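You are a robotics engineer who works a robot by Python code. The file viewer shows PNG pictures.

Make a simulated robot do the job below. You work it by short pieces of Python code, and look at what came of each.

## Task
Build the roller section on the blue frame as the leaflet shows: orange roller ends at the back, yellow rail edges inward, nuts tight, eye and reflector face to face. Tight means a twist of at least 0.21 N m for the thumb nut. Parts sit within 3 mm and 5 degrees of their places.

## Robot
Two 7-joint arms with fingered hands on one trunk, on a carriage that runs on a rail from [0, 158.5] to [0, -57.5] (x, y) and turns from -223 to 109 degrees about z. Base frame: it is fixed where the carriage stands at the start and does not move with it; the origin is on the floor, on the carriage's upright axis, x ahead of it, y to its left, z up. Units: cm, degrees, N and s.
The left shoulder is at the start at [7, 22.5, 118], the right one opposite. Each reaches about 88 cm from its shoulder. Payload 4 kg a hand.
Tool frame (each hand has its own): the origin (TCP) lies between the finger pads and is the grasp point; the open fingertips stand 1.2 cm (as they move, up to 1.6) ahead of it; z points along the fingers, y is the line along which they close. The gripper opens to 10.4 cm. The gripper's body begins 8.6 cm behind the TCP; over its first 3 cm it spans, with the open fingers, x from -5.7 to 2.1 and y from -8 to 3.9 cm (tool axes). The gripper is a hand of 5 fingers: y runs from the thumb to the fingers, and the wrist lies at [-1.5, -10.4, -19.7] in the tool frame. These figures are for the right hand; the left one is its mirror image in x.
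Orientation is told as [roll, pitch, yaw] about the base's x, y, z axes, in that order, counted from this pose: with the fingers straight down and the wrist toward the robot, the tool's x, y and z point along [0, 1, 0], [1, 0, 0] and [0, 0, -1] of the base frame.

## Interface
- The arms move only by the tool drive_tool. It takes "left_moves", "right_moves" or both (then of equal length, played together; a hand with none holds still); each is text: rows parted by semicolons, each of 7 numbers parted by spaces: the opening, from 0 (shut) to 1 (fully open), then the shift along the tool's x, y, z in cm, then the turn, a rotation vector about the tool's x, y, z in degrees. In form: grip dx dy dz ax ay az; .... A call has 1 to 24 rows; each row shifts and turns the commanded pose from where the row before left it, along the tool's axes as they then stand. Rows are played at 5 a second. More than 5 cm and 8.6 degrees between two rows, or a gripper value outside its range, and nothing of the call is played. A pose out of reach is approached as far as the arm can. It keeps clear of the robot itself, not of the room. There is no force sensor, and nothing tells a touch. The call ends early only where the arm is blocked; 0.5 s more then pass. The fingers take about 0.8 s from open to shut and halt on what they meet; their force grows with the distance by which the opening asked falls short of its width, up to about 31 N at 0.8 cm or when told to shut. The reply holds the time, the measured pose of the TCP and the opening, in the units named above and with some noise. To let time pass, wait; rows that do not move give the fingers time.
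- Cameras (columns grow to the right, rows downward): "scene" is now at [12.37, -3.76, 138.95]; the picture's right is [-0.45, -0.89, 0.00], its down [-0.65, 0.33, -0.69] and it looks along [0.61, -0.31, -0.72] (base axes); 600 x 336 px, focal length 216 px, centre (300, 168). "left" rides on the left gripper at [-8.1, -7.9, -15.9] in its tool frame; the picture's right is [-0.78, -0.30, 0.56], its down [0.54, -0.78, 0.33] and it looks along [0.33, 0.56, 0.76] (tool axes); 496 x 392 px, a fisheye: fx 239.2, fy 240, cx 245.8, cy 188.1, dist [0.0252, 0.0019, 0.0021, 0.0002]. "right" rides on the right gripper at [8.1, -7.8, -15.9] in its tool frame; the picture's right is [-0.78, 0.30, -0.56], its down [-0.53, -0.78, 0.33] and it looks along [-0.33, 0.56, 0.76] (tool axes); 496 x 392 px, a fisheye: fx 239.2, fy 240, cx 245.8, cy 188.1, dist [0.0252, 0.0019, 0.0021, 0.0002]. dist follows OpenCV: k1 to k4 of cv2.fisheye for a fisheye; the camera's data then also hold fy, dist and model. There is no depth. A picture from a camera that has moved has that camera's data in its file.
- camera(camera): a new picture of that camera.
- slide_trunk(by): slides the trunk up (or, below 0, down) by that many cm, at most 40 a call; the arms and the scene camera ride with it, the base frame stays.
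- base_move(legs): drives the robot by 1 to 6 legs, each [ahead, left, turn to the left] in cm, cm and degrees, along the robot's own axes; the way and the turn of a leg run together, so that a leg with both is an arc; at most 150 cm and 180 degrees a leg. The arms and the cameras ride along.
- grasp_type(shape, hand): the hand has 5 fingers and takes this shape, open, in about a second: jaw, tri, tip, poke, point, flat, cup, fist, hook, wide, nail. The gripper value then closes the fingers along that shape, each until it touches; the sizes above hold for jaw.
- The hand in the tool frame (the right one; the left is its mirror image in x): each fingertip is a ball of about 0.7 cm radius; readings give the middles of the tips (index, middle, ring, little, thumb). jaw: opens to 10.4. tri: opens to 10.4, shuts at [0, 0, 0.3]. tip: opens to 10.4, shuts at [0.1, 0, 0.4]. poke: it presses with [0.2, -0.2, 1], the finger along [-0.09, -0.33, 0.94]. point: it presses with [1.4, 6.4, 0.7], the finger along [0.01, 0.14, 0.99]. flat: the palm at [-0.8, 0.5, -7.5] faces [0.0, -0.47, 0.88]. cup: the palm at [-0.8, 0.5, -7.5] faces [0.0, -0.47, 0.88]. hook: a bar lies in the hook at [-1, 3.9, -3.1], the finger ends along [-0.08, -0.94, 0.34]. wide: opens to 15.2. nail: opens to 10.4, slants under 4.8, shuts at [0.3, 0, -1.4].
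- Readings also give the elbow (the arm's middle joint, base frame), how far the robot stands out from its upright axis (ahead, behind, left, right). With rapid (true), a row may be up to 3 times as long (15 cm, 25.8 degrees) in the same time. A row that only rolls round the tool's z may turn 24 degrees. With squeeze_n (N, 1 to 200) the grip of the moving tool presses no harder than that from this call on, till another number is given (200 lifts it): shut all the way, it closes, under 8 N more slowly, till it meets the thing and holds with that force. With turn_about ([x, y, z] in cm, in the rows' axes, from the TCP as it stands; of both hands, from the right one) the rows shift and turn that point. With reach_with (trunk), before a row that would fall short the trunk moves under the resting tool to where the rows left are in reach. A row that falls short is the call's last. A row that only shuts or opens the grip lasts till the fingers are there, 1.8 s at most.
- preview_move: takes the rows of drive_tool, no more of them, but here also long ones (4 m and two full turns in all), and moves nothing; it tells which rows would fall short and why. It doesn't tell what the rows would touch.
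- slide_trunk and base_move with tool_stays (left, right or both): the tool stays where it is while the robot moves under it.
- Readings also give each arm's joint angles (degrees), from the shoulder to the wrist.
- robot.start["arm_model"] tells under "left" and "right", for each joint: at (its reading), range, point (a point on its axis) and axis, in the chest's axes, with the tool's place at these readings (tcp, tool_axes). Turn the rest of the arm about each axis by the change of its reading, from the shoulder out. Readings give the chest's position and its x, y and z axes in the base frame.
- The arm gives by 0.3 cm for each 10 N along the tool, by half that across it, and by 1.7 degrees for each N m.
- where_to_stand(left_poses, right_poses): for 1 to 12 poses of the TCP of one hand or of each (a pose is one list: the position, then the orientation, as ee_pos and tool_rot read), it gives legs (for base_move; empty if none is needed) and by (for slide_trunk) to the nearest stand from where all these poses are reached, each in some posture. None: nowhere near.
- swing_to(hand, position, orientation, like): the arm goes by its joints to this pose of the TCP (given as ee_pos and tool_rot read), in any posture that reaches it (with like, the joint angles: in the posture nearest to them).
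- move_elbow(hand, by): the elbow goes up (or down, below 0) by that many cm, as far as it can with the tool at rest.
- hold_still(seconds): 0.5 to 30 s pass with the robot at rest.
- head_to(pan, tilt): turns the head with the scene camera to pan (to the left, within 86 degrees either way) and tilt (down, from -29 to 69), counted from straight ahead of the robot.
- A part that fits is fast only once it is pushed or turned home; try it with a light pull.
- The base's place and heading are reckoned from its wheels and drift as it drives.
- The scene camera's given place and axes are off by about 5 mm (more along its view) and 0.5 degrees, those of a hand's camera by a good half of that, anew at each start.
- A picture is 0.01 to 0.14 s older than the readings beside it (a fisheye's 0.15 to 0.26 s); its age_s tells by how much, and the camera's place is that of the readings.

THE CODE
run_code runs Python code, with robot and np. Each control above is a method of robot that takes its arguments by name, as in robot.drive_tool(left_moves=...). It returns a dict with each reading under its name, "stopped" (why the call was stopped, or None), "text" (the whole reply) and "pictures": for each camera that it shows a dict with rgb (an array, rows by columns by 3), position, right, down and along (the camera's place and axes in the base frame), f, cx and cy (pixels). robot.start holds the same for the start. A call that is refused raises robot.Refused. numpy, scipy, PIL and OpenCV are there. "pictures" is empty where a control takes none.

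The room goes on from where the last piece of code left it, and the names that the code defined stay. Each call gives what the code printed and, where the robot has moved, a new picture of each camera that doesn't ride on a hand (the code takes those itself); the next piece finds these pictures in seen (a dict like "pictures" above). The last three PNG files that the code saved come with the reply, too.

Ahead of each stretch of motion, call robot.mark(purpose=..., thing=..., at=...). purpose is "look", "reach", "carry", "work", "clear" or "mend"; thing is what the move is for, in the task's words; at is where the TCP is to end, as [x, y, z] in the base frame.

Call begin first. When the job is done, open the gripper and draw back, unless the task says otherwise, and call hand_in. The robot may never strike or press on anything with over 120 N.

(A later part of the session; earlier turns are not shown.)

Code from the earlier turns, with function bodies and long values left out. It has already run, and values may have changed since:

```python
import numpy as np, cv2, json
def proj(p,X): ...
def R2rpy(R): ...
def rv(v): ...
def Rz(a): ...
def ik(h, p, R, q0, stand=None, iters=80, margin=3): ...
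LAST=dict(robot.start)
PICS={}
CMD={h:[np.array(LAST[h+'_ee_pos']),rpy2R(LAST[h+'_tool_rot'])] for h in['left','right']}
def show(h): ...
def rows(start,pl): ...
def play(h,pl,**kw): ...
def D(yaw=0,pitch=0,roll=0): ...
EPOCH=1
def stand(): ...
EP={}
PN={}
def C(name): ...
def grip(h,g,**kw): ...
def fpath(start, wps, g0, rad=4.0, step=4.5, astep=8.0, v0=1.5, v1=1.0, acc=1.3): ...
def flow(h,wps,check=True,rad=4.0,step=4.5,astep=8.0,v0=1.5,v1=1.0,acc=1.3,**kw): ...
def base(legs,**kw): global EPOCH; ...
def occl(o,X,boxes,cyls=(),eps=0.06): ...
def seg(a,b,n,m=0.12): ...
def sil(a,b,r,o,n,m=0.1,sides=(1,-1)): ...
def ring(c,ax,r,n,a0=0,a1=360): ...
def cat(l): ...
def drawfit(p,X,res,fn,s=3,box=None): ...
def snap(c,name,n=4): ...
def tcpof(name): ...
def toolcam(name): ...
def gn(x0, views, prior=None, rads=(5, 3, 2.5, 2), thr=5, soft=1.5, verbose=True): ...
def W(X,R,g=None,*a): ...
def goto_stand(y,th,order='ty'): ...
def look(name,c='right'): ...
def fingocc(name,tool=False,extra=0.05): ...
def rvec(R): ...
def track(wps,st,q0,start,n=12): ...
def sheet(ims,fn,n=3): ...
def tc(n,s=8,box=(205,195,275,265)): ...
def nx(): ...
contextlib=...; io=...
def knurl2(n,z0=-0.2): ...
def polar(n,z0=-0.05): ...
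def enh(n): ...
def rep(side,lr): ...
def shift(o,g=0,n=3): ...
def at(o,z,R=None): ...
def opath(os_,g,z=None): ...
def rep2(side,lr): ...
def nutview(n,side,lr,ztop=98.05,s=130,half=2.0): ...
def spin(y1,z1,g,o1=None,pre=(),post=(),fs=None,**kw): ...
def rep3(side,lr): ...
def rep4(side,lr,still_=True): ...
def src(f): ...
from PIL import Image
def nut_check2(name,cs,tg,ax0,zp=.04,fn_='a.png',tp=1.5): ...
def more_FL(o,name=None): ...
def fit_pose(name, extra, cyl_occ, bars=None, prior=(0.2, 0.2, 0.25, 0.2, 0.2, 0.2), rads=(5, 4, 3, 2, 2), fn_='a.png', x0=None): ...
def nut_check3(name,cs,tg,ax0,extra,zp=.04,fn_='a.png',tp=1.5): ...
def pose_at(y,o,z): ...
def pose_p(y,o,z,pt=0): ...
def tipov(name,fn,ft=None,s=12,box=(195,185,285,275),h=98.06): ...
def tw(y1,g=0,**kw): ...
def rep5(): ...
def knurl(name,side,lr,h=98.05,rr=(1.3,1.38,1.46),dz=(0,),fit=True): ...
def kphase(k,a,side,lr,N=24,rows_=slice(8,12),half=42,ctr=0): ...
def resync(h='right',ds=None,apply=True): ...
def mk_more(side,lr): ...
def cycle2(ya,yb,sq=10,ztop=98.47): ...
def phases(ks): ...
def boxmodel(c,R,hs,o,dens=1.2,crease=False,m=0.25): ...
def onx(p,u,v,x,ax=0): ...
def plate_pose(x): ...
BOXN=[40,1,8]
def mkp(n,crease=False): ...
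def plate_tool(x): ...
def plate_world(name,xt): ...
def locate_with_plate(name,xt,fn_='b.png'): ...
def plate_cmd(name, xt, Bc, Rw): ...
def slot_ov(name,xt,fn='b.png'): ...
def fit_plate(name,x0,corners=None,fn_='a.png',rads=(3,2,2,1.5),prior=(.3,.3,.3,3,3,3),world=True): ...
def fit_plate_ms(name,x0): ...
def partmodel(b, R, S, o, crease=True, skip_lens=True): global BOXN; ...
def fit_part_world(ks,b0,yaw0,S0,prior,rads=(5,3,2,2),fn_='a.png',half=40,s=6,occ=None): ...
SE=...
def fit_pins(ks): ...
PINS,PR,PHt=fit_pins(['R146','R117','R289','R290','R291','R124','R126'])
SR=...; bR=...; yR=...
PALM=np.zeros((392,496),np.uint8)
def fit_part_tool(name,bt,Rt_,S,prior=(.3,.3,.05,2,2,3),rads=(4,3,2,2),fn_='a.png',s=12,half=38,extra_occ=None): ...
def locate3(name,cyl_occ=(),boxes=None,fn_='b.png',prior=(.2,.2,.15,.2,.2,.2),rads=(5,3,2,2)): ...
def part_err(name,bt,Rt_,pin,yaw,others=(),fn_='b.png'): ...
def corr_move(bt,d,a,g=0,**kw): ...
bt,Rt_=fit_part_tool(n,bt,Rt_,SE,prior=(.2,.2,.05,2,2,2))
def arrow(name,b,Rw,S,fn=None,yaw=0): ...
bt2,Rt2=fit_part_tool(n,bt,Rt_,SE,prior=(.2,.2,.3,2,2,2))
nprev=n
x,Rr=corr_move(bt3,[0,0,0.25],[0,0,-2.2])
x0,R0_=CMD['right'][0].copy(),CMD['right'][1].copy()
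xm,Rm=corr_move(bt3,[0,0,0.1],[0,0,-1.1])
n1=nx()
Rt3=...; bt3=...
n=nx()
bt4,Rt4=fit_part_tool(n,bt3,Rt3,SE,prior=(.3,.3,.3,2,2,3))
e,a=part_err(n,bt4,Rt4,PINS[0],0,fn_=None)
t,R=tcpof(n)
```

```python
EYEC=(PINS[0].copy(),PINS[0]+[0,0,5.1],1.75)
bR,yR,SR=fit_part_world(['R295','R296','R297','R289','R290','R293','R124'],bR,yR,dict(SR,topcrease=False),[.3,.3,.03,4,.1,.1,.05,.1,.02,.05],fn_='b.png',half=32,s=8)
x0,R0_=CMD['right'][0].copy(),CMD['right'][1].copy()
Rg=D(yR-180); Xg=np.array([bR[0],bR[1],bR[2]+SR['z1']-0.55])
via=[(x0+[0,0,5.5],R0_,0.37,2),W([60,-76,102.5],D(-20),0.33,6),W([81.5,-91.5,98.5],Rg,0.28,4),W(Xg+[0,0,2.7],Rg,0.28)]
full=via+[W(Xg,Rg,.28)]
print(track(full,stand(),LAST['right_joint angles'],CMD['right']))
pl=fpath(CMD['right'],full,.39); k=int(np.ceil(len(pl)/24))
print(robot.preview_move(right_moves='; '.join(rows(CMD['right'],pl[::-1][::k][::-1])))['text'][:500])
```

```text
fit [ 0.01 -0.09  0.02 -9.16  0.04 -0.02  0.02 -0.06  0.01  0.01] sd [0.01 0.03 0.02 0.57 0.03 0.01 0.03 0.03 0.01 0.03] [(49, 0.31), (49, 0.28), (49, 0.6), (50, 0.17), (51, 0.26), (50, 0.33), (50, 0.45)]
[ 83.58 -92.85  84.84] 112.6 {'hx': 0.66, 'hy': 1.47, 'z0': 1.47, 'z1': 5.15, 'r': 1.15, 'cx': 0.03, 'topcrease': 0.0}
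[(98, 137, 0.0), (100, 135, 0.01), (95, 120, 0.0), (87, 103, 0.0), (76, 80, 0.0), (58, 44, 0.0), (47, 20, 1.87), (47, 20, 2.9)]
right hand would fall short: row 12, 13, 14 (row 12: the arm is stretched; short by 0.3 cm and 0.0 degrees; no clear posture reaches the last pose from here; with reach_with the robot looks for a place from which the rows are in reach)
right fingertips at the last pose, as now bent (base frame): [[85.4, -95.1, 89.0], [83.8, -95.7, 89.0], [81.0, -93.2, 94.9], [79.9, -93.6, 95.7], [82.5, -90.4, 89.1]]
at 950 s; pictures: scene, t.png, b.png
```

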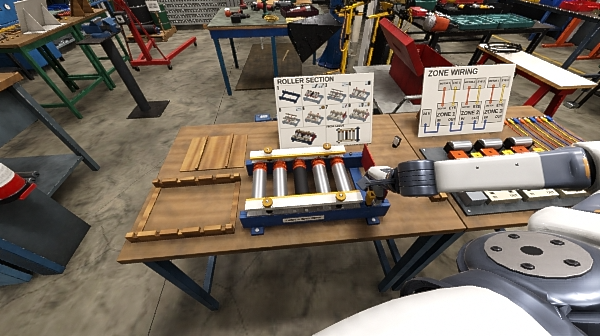

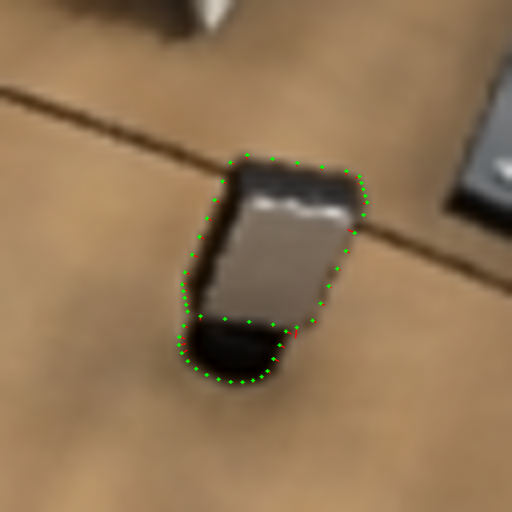

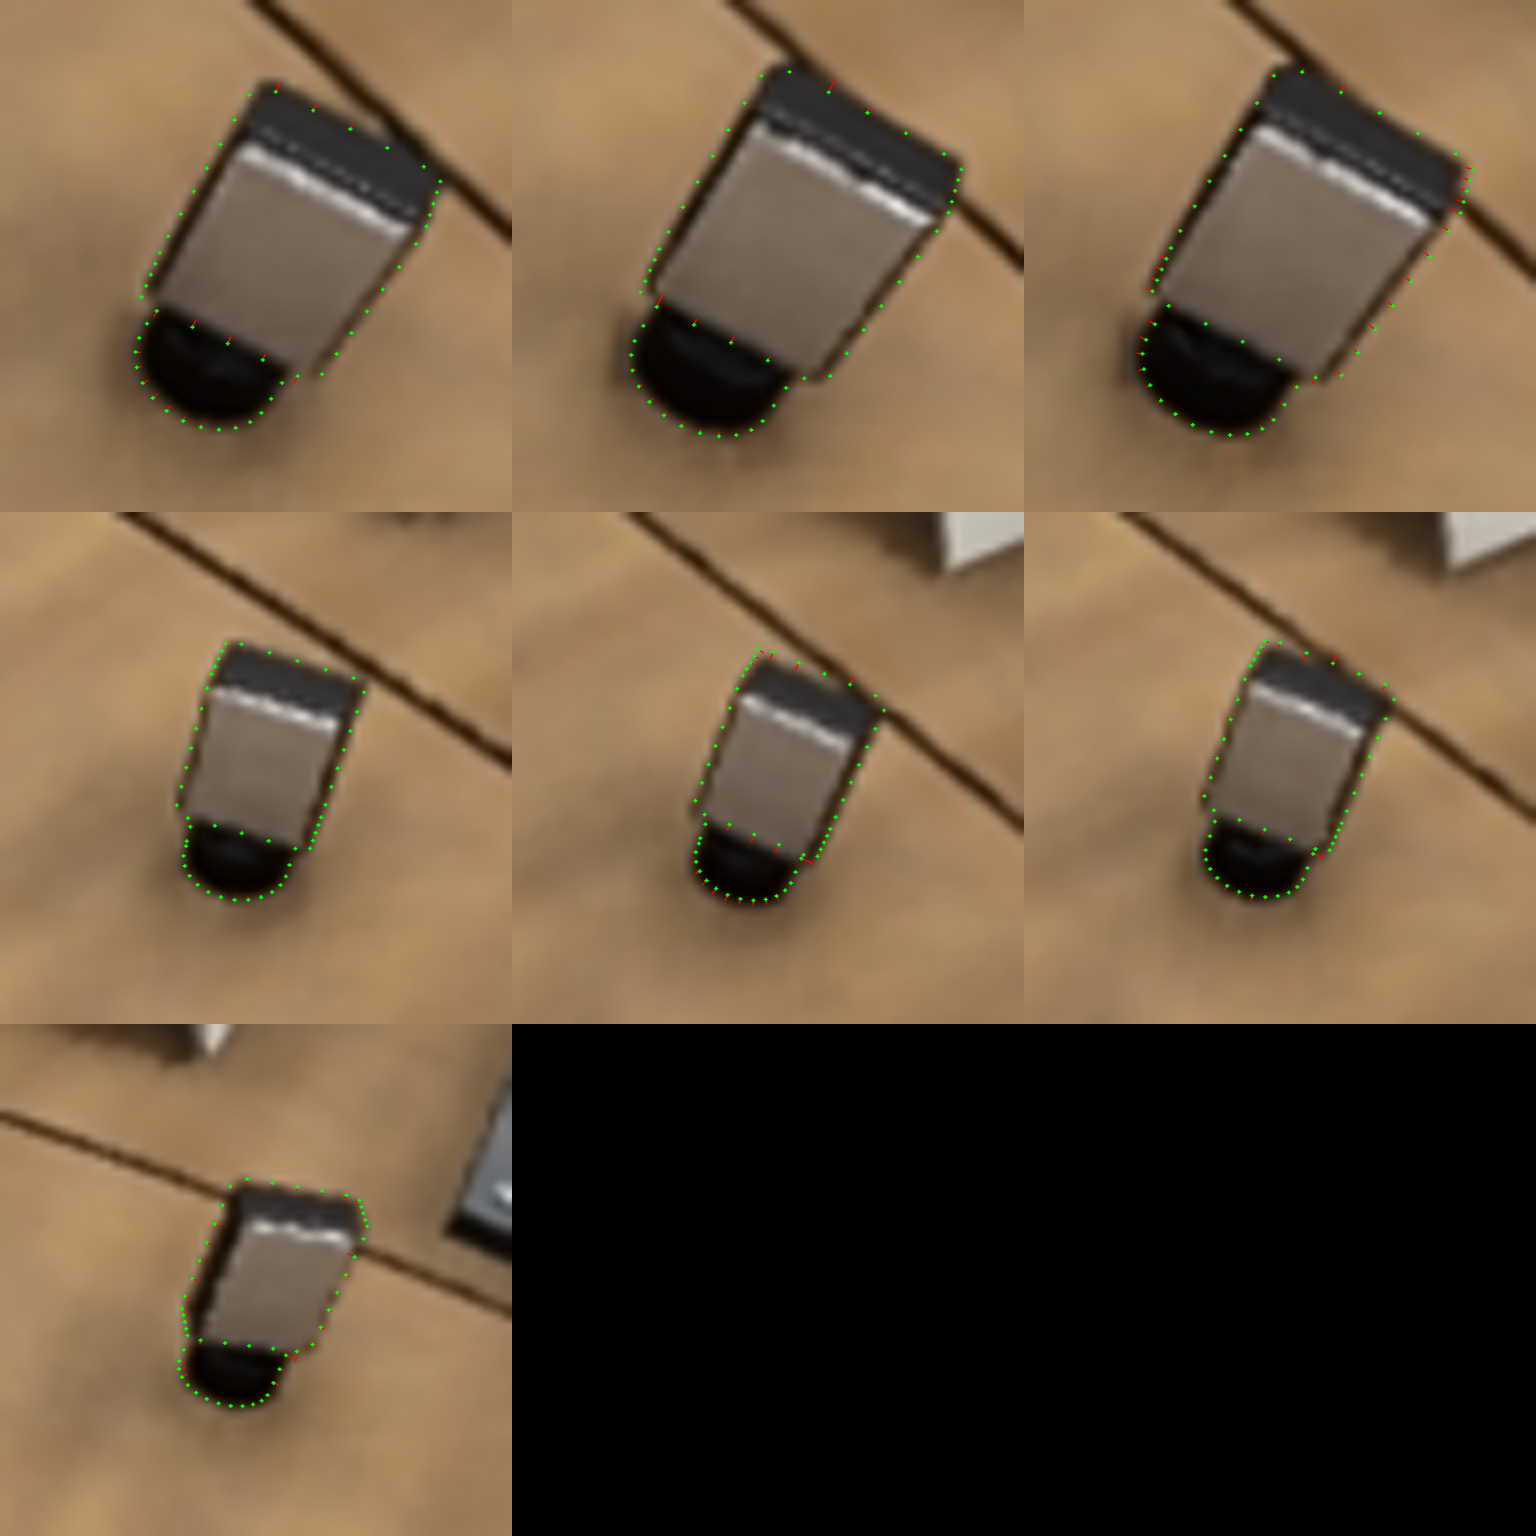

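```python
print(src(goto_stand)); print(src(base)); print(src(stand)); print(EP,EPOCH)
Xp=PINS[1]+[0,0,4.55]
for st in [(-57,22,129.3),(-57,32,129.3),(-57,40,129.3),(-57,48,129.3),(-45,45,129.3),(-45,55,129.3),(-57,22,119),(-45,22,112)]:
    q,e=ik('right',Xg,Rg,[55,59,-71,65,43,-84,113],st,80); q2,e2=ik('right',Xp,D(0),q,st,80)
    print(st,np.round(q),round(e,2),'|',np.round(q2),round(e2,2))
```

```text
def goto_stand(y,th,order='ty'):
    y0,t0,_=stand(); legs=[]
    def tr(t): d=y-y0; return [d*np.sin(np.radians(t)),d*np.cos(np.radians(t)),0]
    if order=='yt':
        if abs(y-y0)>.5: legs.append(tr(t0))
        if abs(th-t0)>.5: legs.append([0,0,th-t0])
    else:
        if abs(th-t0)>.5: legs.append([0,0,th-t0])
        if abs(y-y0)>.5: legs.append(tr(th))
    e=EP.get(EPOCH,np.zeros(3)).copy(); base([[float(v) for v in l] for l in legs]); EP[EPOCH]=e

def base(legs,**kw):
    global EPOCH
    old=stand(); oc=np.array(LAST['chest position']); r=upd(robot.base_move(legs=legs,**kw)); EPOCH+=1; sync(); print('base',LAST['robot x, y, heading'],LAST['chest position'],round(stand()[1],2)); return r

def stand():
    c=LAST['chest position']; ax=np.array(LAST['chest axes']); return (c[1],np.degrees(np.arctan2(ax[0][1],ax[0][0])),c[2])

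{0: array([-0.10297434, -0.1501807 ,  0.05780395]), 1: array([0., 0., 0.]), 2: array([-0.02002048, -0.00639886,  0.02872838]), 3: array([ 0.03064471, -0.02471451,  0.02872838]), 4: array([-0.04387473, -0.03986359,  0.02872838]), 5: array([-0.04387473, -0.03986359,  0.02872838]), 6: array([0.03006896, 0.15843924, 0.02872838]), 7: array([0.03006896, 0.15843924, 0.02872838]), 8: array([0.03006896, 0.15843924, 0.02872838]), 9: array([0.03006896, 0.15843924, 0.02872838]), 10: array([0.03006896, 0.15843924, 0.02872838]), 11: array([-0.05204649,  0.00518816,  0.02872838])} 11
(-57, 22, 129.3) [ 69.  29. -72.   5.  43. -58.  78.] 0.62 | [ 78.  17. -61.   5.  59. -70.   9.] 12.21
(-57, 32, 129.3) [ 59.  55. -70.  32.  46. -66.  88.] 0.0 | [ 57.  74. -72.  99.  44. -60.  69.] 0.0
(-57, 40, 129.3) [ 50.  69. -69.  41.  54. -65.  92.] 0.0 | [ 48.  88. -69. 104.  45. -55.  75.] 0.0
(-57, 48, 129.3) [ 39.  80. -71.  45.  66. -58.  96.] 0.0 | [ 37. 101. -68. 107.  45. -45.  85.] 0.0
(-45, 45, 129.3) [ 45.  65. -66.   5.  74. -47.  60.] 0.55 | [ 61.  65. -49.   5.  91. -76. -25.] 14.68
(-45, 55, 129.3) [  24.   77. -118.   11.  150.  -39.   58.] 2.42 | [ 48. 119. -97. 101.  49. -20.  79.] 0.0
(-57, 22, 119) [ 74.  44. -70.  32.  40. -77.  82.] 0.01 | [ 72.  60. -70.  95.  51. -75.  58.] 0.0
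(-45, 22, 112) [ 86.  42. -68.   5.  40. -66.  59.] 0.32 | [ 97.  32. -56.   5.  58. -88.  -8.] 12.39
at 950 s; pictures: none, as the robot has not moved
```

```python
x0,R0_=CMD['right'][0].copy(),CMD['right'][1].copy()
flow('right',[(x0+[0,0,2.5],R0_,0.37,1),(x0+[2.5,0,7.5],R0_,0.33)],v0=.8,v1=1.0)
n=nx(); snap('right',n)
robot.mark(purpose='reach',thing='reflector',at=[float(v) for v in Xg.round(1)])
goto_stand(-56.8,38,'yt'); show('right')
n=nx(); look(n)
locate3(n,[EYEC],prior=(.5,.5,.2,.2,.2,.5),rads=(7,5,3,2,2))
```

```text
base [0.25, -56.8, 38.1] [-0.07, -56.75, 129.22] 37.97
right t 954.2 pos [ 56.76 -64.86 104.43] rot [0.2, -0.3, 15.9] gap 3.56 | meas-cmd [0. 0. 0.] [0. 0. 0.] 
   q [55.7, 100.2, -70.6, 136.7, 46.5, -61.0, 74.5] elbow [37.53, -98.72, 132.09] chest [-0.07, -56.75, 129.22]
fit [-0.05  0.08 -0.13 -0.06 -0.15  0.06] sd [0.01 0.01 0.02 0.05 0.06 0.03] [(199, 0.34)]
at 955 s; pictures: scene, b.png
```

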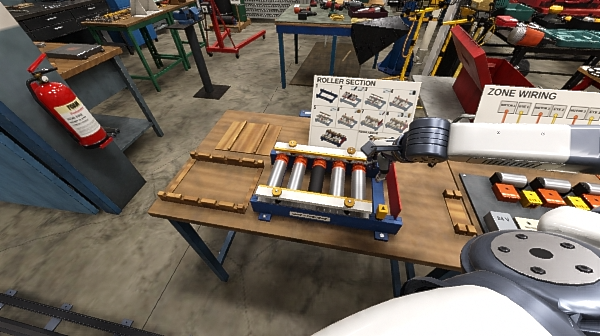

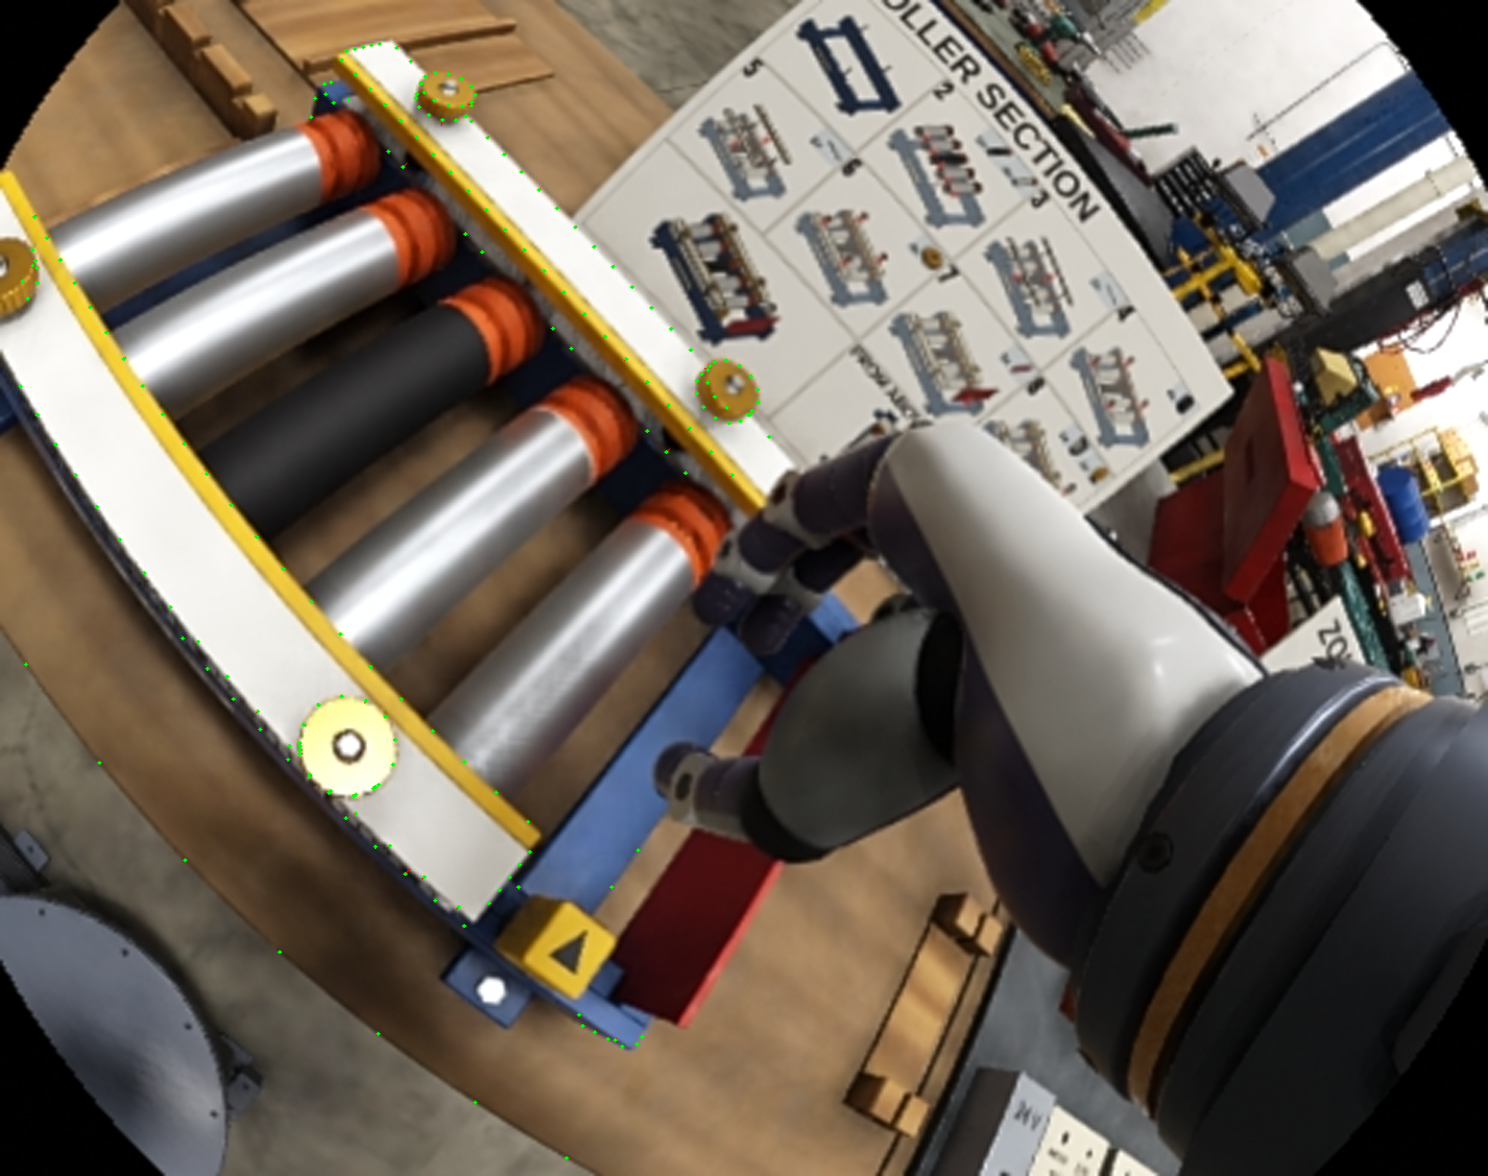

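```python
DS=[(0,0,0),(0,0,9.03),(-8.37,0,5),(9.21,0,8),(0,12.13,5.17),(7.77,13.3,4.04),(0,-15.61,6),(8.33,-10.55,11.7),(5.1,-22.26,4.4)]
dx=resync(ds=DS)
via=[W([72,-80,103],D(-35),0.3,8),W([82.5,-92,97.5],Rg,0.28,3),W(Xg+[0,0,2.7],Rg,0.28)]
print(track(via+[W(Xg,Rg,.28)],stand(),LAST['right_joint angles'],CMD['right']))
flow('right',via,v0=1.2,v1=0.6)
n=nx(); look(n); show('right'); print(LAST['right_fingertips'])
Image.fromarray(PICS[n]['rgb']).resize((1488,1176),Image.LANCZOS).save('c.png')
PN[n]=np.zeros(6); t,R=tcpof(n)
SR['topcrease']=True
bt,Rt_=fit_part_tool(n,R.T@(bR-t),R.T@Rz(yR),SR,prior=(.4,.4,.03,.05,.05,6),rads=(5,4,3,2,2,2))
print('foot',bt.round(2),'top',(bt+Rt_@[0,0,SR['z1']]).round(2),rvec(Rt_@Rz(-180)@D(0)).round(1))
```

```text
8 dp [-0.1   0.12 -0.06] dr [-0.09  0.05  0.05] rms 0.049
[(100, 135, 0.0), (100, 129, 0.0), (99, 120, 0.01), (95, 107, 0.01), (89, 91, 0.0), (80, 68, 0.0), (69, 44, 0.0), (65, 38, 0.01)]
right t 958.5 pos [ 83.75 -93.15  92.12] rot [0.0, -0.1, -67.2] gap 3.18 | meas-cmd [ 0.13 -0.26 -0.02] [-0.09 -0.04  0.2 ] 
   q [54.6, 68.4, -69.4, 42.6, 51.6, -68.3, 90.8] elbow [47.58, -86.97, 121.47] chest [-0.02, -56.69, 129.14]
[[0.94, 2.18, 0.3], [-0.84, 2.23, 0.34], [-2.51, -0.71, -5.44], [-3.62, -0.8, -6.17], [0.06, -2.28, 0.22]]
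fit [ 0.05  0.05 -0.02  0.02  0.01  0.69] sd [0.02 0.02 0.03 0.05 0.05 1.  ] [(48, 0.23)]
foot [-0.01 -0.13  7.25] top [-0.01 -0.12  2.1 ] [0.1 0.  0.8]
at 959 s; pictures: scene, c.png, a.png
```

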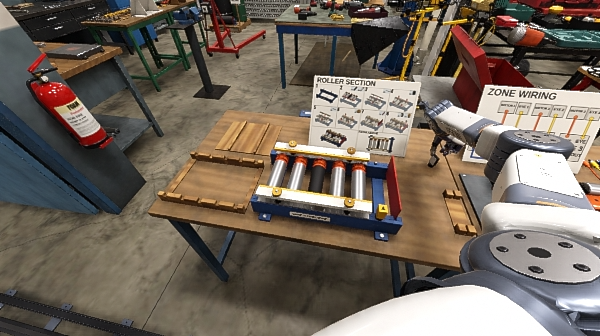

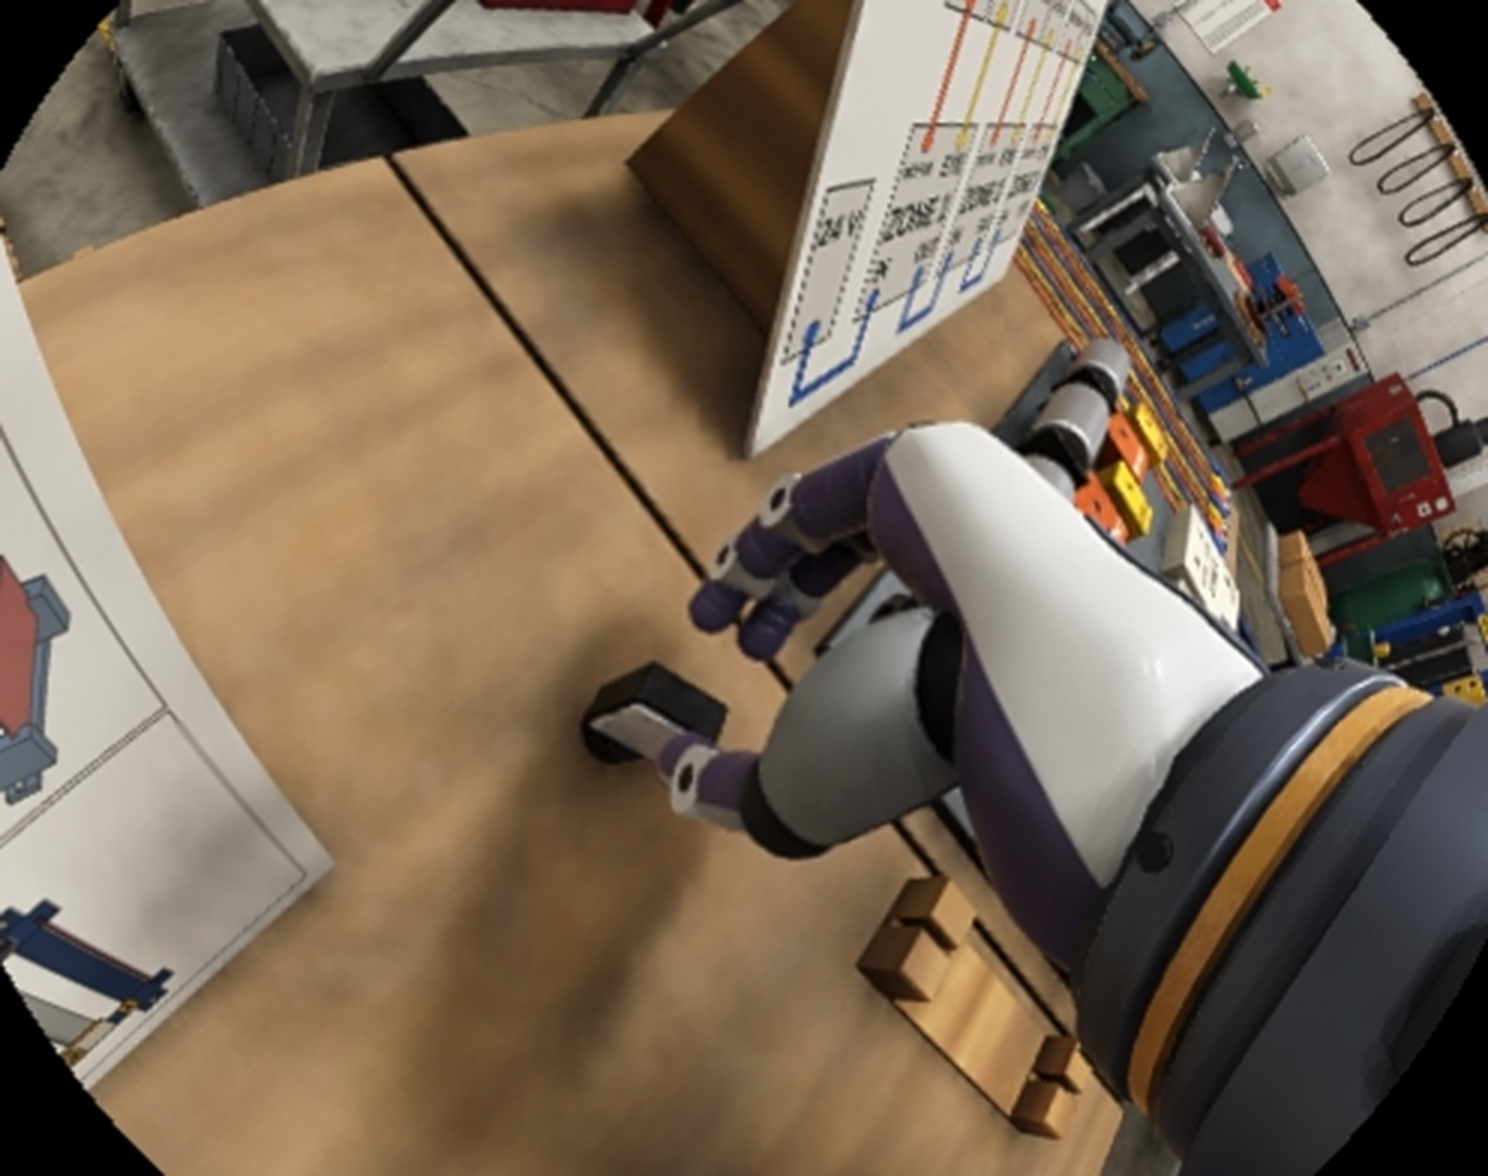

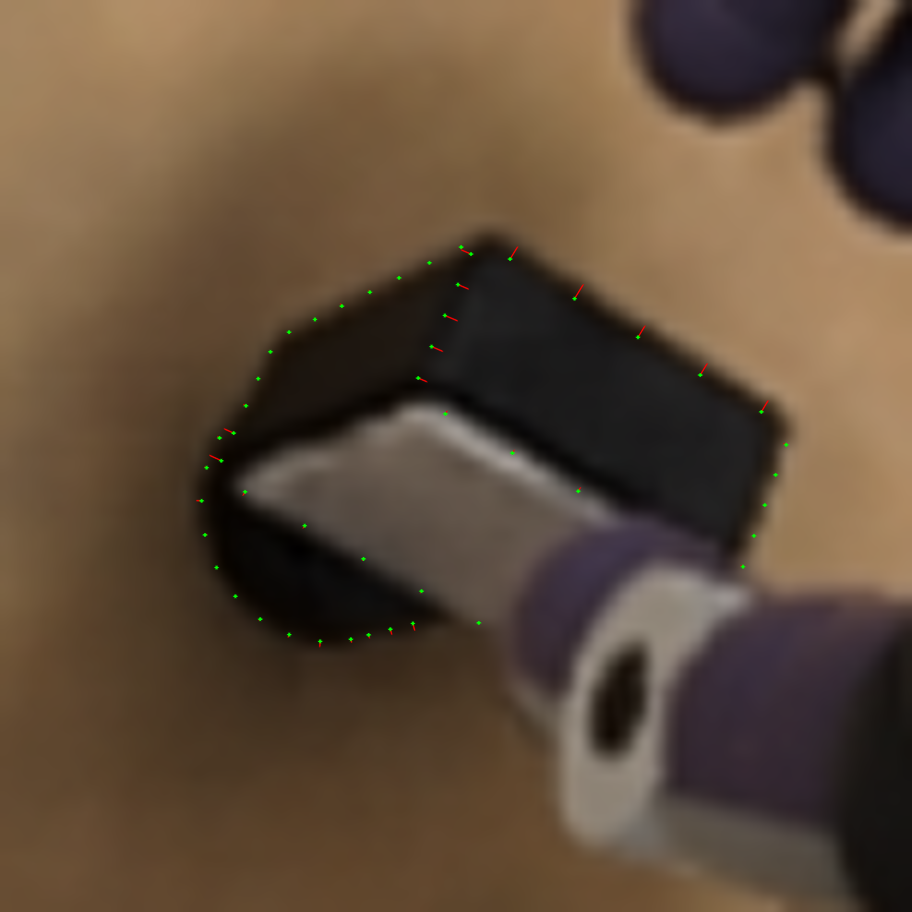

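```python
nh=n
x0,R0_=CMD['right'][0].copy(),CMD['right'][1].copy()
flow('right',[(x0+[0.0,-0.03,-2.7],R0_,0.26)],step=1.2,v0=.6,v1=.3,acc=.4)
n=nx(); look(n); show('right'); PN[n]=np.zeros(6)
def reflmodel(b,R,S,o):
    hs=np.array([S['hx'],S['hy'],(S['z1']-S['z0'])/2]); c=b+R@[S['cx'],0,(S['z0']+S['z1'])/2]; ol=R.T@(o-c)
    global BOXN
    keep=BOXN; BOXN=[3,7,7]; X,Tn,v=boxmodel(c,R,hs,o); BOXN=keep
    loc=(X-c)@R; front=ol[0]>hs[0]
    if front: v=v&~(loc[:,0]>hs[0]-1e-3)
    ft=(b,b+R@[0,0,S['z0']],S['r']); v=v&~occl(o,X,[],[(ft[0],ft[1],ft[2]+.05)],.02)
    E=[ring(b,R[:,2],S['r'],24)]+sil(ft[0],ft[1],S['r'],o,3,.2); X2,T2=cat(E)
    v2=~occl(o,X2,[],[ft],.02)&~occl(ol,(X2-c)@R,[(-hs-.1,hs+[.2,.1,.1])],(),.02)
    fx,fy,f0,f1=S['cx']+S['hx']+S['fp'],S['fy'],S['f0'],S['f1']; sg=np.sign(ol[1])
    E=[seg([fx,-fy,f0],[fx,fy,f0],7,.1),seg([fx-S['fp'],-fy,f1],[fx-S['fp'],fy,f1],7,.1),seg([fx-S['fp']*.7,sg*fy,f0],[fx-S['fp']*.7,sg*fy,f1],7,.1)]
    X3,T3=cat(E); v3=np.full(len(X3),front); v3[:7]&=np.abs(X3[:7,1])<0.95
    return np.r_[X,X2,b+X3@R.T],np.r_[Tn,T2,T3@R.T],np.r_[v,v2,v3]
SR2=dict(hx=.58,hy=1.47,z0=1.45,z1=5.3,r=1.15,cx=0.,fp=.12,fy=1.33,f0=1.6,f1=5.1)
keys=list(SR2); ks=[nh,n,'R295','R296','R289','R293','R287']
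t,R=tcpof(nh); b00=t+R@bt
def par(x,i):
    S={k:SR2[k]+x[4+j] for j,k in enumerate(keys)}; return b00+x[:3]+x[14+3*i:17+3*i],Rz(yR+x[3]),S
def mk(i,k):
    p=C(k); oc=fingocc(k,False,.12)
    def fn(x):
        b,R,S=par(x,i); X,Tn,v=reflmodel(b,R,S,p['position']); return X,Tn,v&~occl(p['position'],X,[],oc,.02)
    return (p,fn,PALM)
x,out=gn(np.zeros(14+3*len(ks)),[mk(i,k) for i,k in enumerate(ks)],prior=[.2,.2,.02,3]+[.1,.06,.05,.15,.02,.03,.05,.1,.15,.15]+[.04,.04,.03]*2+[.1,.1,.06]*(len(ks)-2),rads=(3,2.5,2,2,1.5),verbose=False)
b,Rw,SR2=par(x,1); print(b.round(2),yR+x[3],{k:round(float(v),2) for k,v in SR2.items()})
ims=[]
for i in (0,1,2,6):
    u,v=proj(out[i][0],b+[0,0,2.6]).astype(int); u=max(u,32); drawfit(*out[i],'/tmp/t.png',10,(u-32,v-32,u+32,v+32)); ims.append(np.array(Image.open('/tmp/t.png')))
sheet(ims,'a.png',2)
t,R=tcpof(n); bt,Rt_=R.T@(b-t),R.T@Rw; print('foot',bt.round(2),'top',(bt+Rt_@[0,0,SR2['z1']]).round(2),rvec(Rt_@Rz(-180)@D(0)).round(1))
```

```text
right t 960.5 pos [ 83.71 -92.73  89.36] rot [0.0, -0.1, -67.2] gap 2.78 | meas-cmd [ 0.09  0.19 -0.08] [-0.09 -0.04  0.2 ] 
   q [52.5, 65.3, -69.2, 38.4, 51.6, -65.2, 91.1] elbow [48.27, -85.8, 120.1] chest [-0.03, -56.69, 129.14]
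[ 83.66 -92.84  84.84] 112.71895701437809 {'hx': 0.65, 'hy': 1.46, 'z0': 1.39, 'z1': 5.15, 'r': 1.17, 'cx': -0.04, 'fp': 0.12, 'fy': 1.36, 'f0': 1.55, 'f1': 5.0}
foot [-0.07  0.15  4.51] top [-0.07  0.16 -0.64] [0.1 0.  0. ]
at 961 s; pictures: scene, t.png, a.png
```

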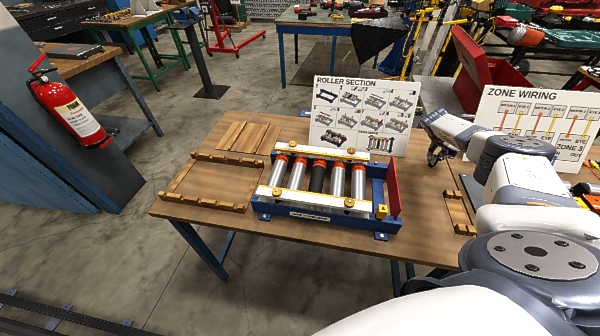

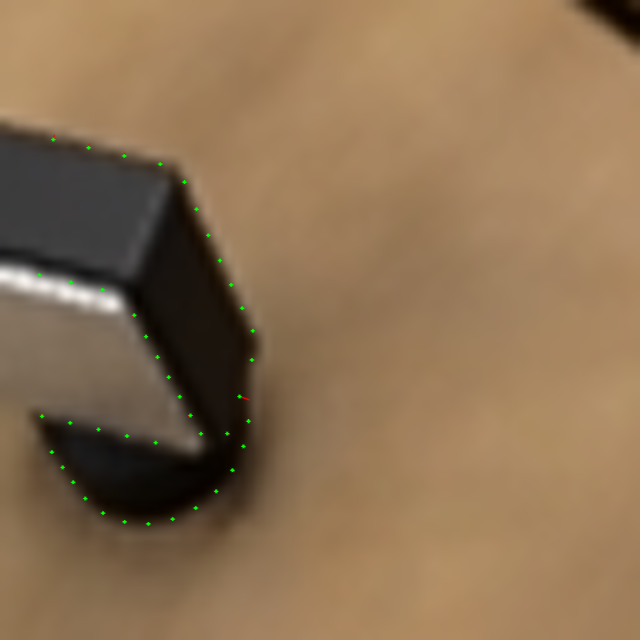

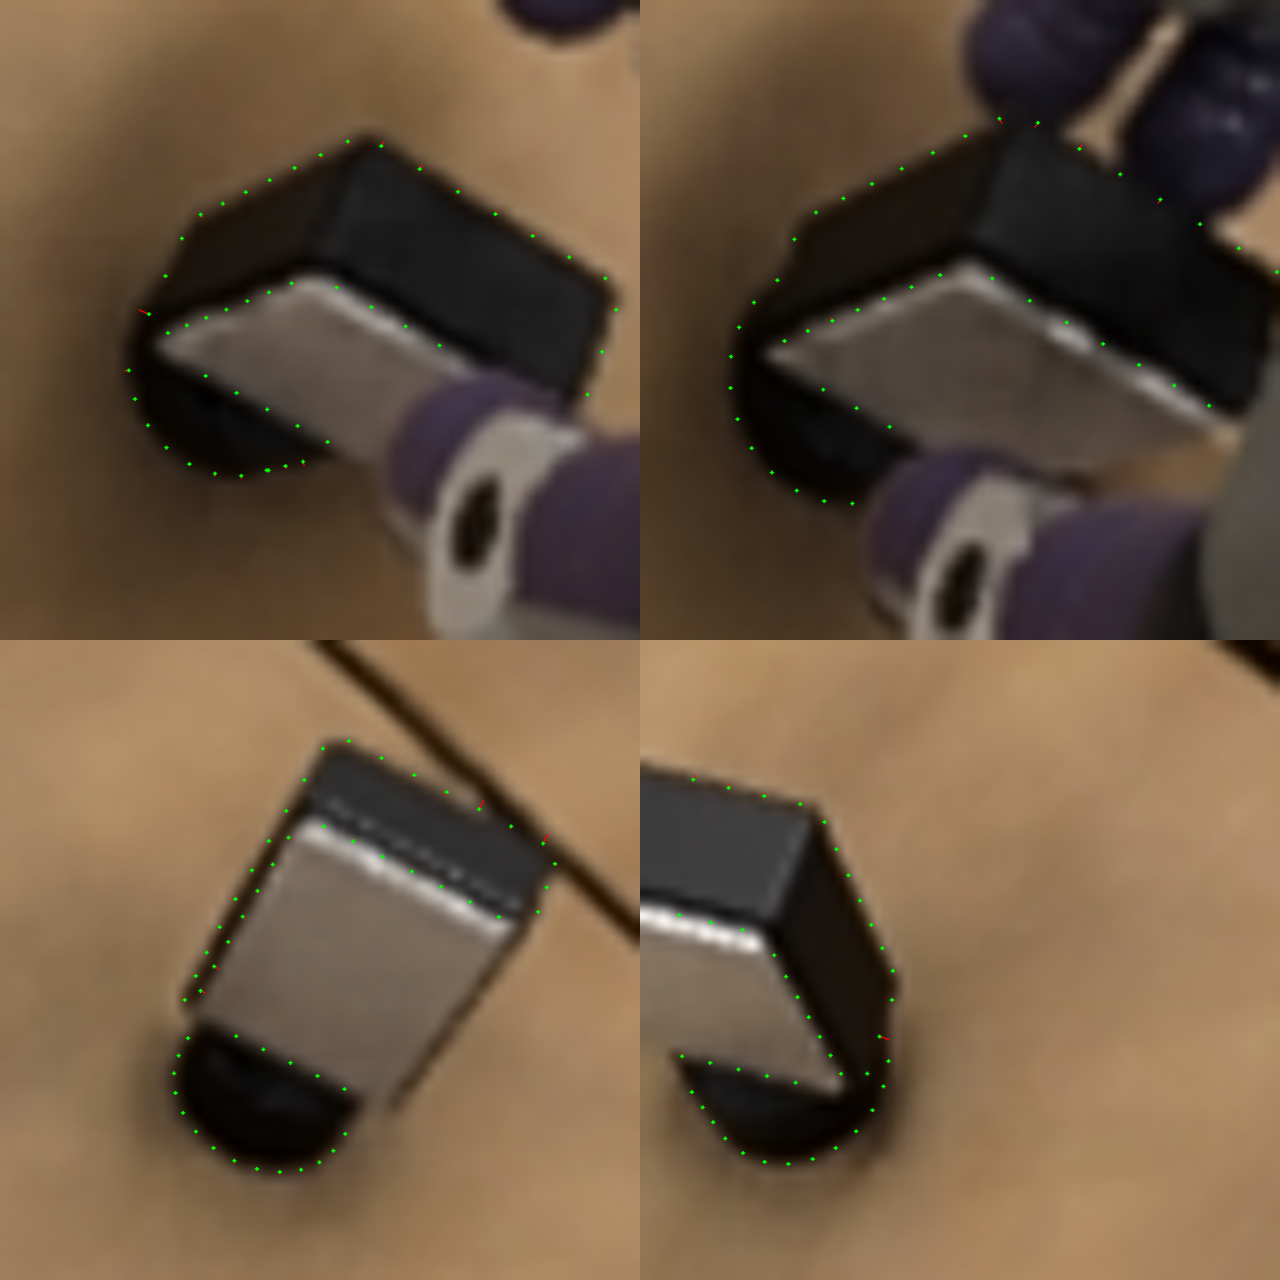

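```python
def fit_refl(name,bt,Rt_,prior=(.3,.3,.05,2,2,3),rads=(4,3,2,2,1.5),fn_='a.png',s=12,half=38):
    p=toolcam(name); oc=fingocc(name,True,0.12)
    def par(x): 
        R=rv(x[3:6])@Rt_; return np.array(bt)+x[:3]+(Rt_-R)@[0,0,3.9],R
    def fn(x):
        b,R=par(x); X,Tn,v=reflmodel(b,R,SR2,p['position']); return X,Tn,v&~occl(p['position'],X,[],oc,.02)
    x,out=gn(np.zeros(6),[(p,fn,PALM)],prior=prior,rads=rads); b,R=par(x)
    if fn_:
        u,v=proj(p,b+R@[0,0,2.8]).astype(int); drawfit(*out[0],fn_,s,(u-half,v-half,u+half,v+half))
    print('foot',b.round(2),'top',(b+R@[0,0,SR2['z1']]).round(2),rvec(R@Rz(-180)@D(0)).round(1)); return b,R
grip('right',0,squeeze_n=10)
n2=nx(); look(n2); ft=np.array(LAST['right_fingertips']); print(ft[[0,1,4]],LAST['right_finger_gap'])
bt,Rt_=fit_refl(n2,bt+[0,-0.15,0],Rt_,fn_='b.png')
x0,R0_=CMD['right'][0].copy(),CMD['right'][1].copy()
Rh=Rz(180)@Rt_.T; Xh=PINS[1]+[0,0,1.05+0.55]-Rh@bt; print(Xh,R2rpy(Rh))
if 0.9<LAST['right_finger_gap']<1.7 and np.abs(rvec(Rt_@Rz(-180)@D(0))).max()<7:
    wps=[(x0+[0,0,3],R0_,0,1),W([82,-90,102.5],D(-60),0,5),W([73.2,-70,104.2],D(-4),0,2),W(Xh+[0,0,2.5],Rh,0,1),W(Xh,Rh,0)]
    pl=fpath(CMD['right'],wps,0); zz=[p[2] for p,R,g in pl if -75.5<p[1]<-70.5]; print(np.round(zz,1))
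    if min(zz)>103.2:
        robot.mark(purpose='carry',thing='reflector',at=[float(v) for v in (Xh-[0,0,1.6]).round(1)])
        flow('right',wps,v0=0.6,v1=0.45)
        n=nx(); look(n); show('right'); print(LAST['right_fingertips'])
        bt,Rt_=fit_refl(n,bt,Rt_,prior=(.3,.3,.05,3,3,3),rads=(5,4,3,2,2,1.5))
        e,a=part_err(n,bt,Rt_,PINS[1],180,others=[EYEC],fn_='c.png')
```

```text
[[ 0.82  1.05  0.41]
 [-0.93  0.98  0.38]
 [-0.01 -1.4   0.32]] 0.94
fit [-0.08 -0.19 -0.02  1.56  0.26 -0.31] sd [0.03 0.03 0.05 0.36 0.48 0.8 ] [(41, 0.15)]
foot [-0.12 -0.3   4.49] top [-0.15 -0.15 -0.66] [ 1.7  0.3 -0.3]
[ 72.57607435 -68.06623492  98.4914233 ] [-0.26424639 -1.67494461 -0.28776636]
[103.9 104. ]
right t 966.9 pos [ 72.57 -68.13  98.4 ] rot [0.1, -1.5, -0.3] gap 0.94 | meas-cmd [-0.05 -0.02 -0.09] [0.37 0.17 0.03] 
   q [48.9, 85.4, -66.1, 104.3, 44.1, -57.7, 73.9] elbow [43.46, -94.66, 126.72] chest [-0.02, -56.7, 129.14]
[[0.82, 1.05, 0.41], [-0.93, 0.98, 0.38], [-2.48, -0.48, -6.45], [-3.75, -0.6, -7.09], [-0.01, -1.4, 0.32]]
fit [ 0.03 -0.01 -0.01 -0.61 -0.12 -0.66] sd [0.03 0.03 0.05 0.32 0.46 0.79] [(42, 0.14)]
foot [-0.1  -0.27  4.47] top [-0.11 -0.17 -0.68] [ 1.1  0.1 -1. ]
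fit [ 0.12  0.01 -0.19 -0.18  0.03  0.08] sd [0.03 0.01 0.04 0.12 0.18 0.09] [(59, 0.43)]
foot-pin base [ 0.04 -0.03  1.33] rot [ 0.  -0.4  0.8]
at 967 s; pictures: scene, b.png, a.png, c.png
```

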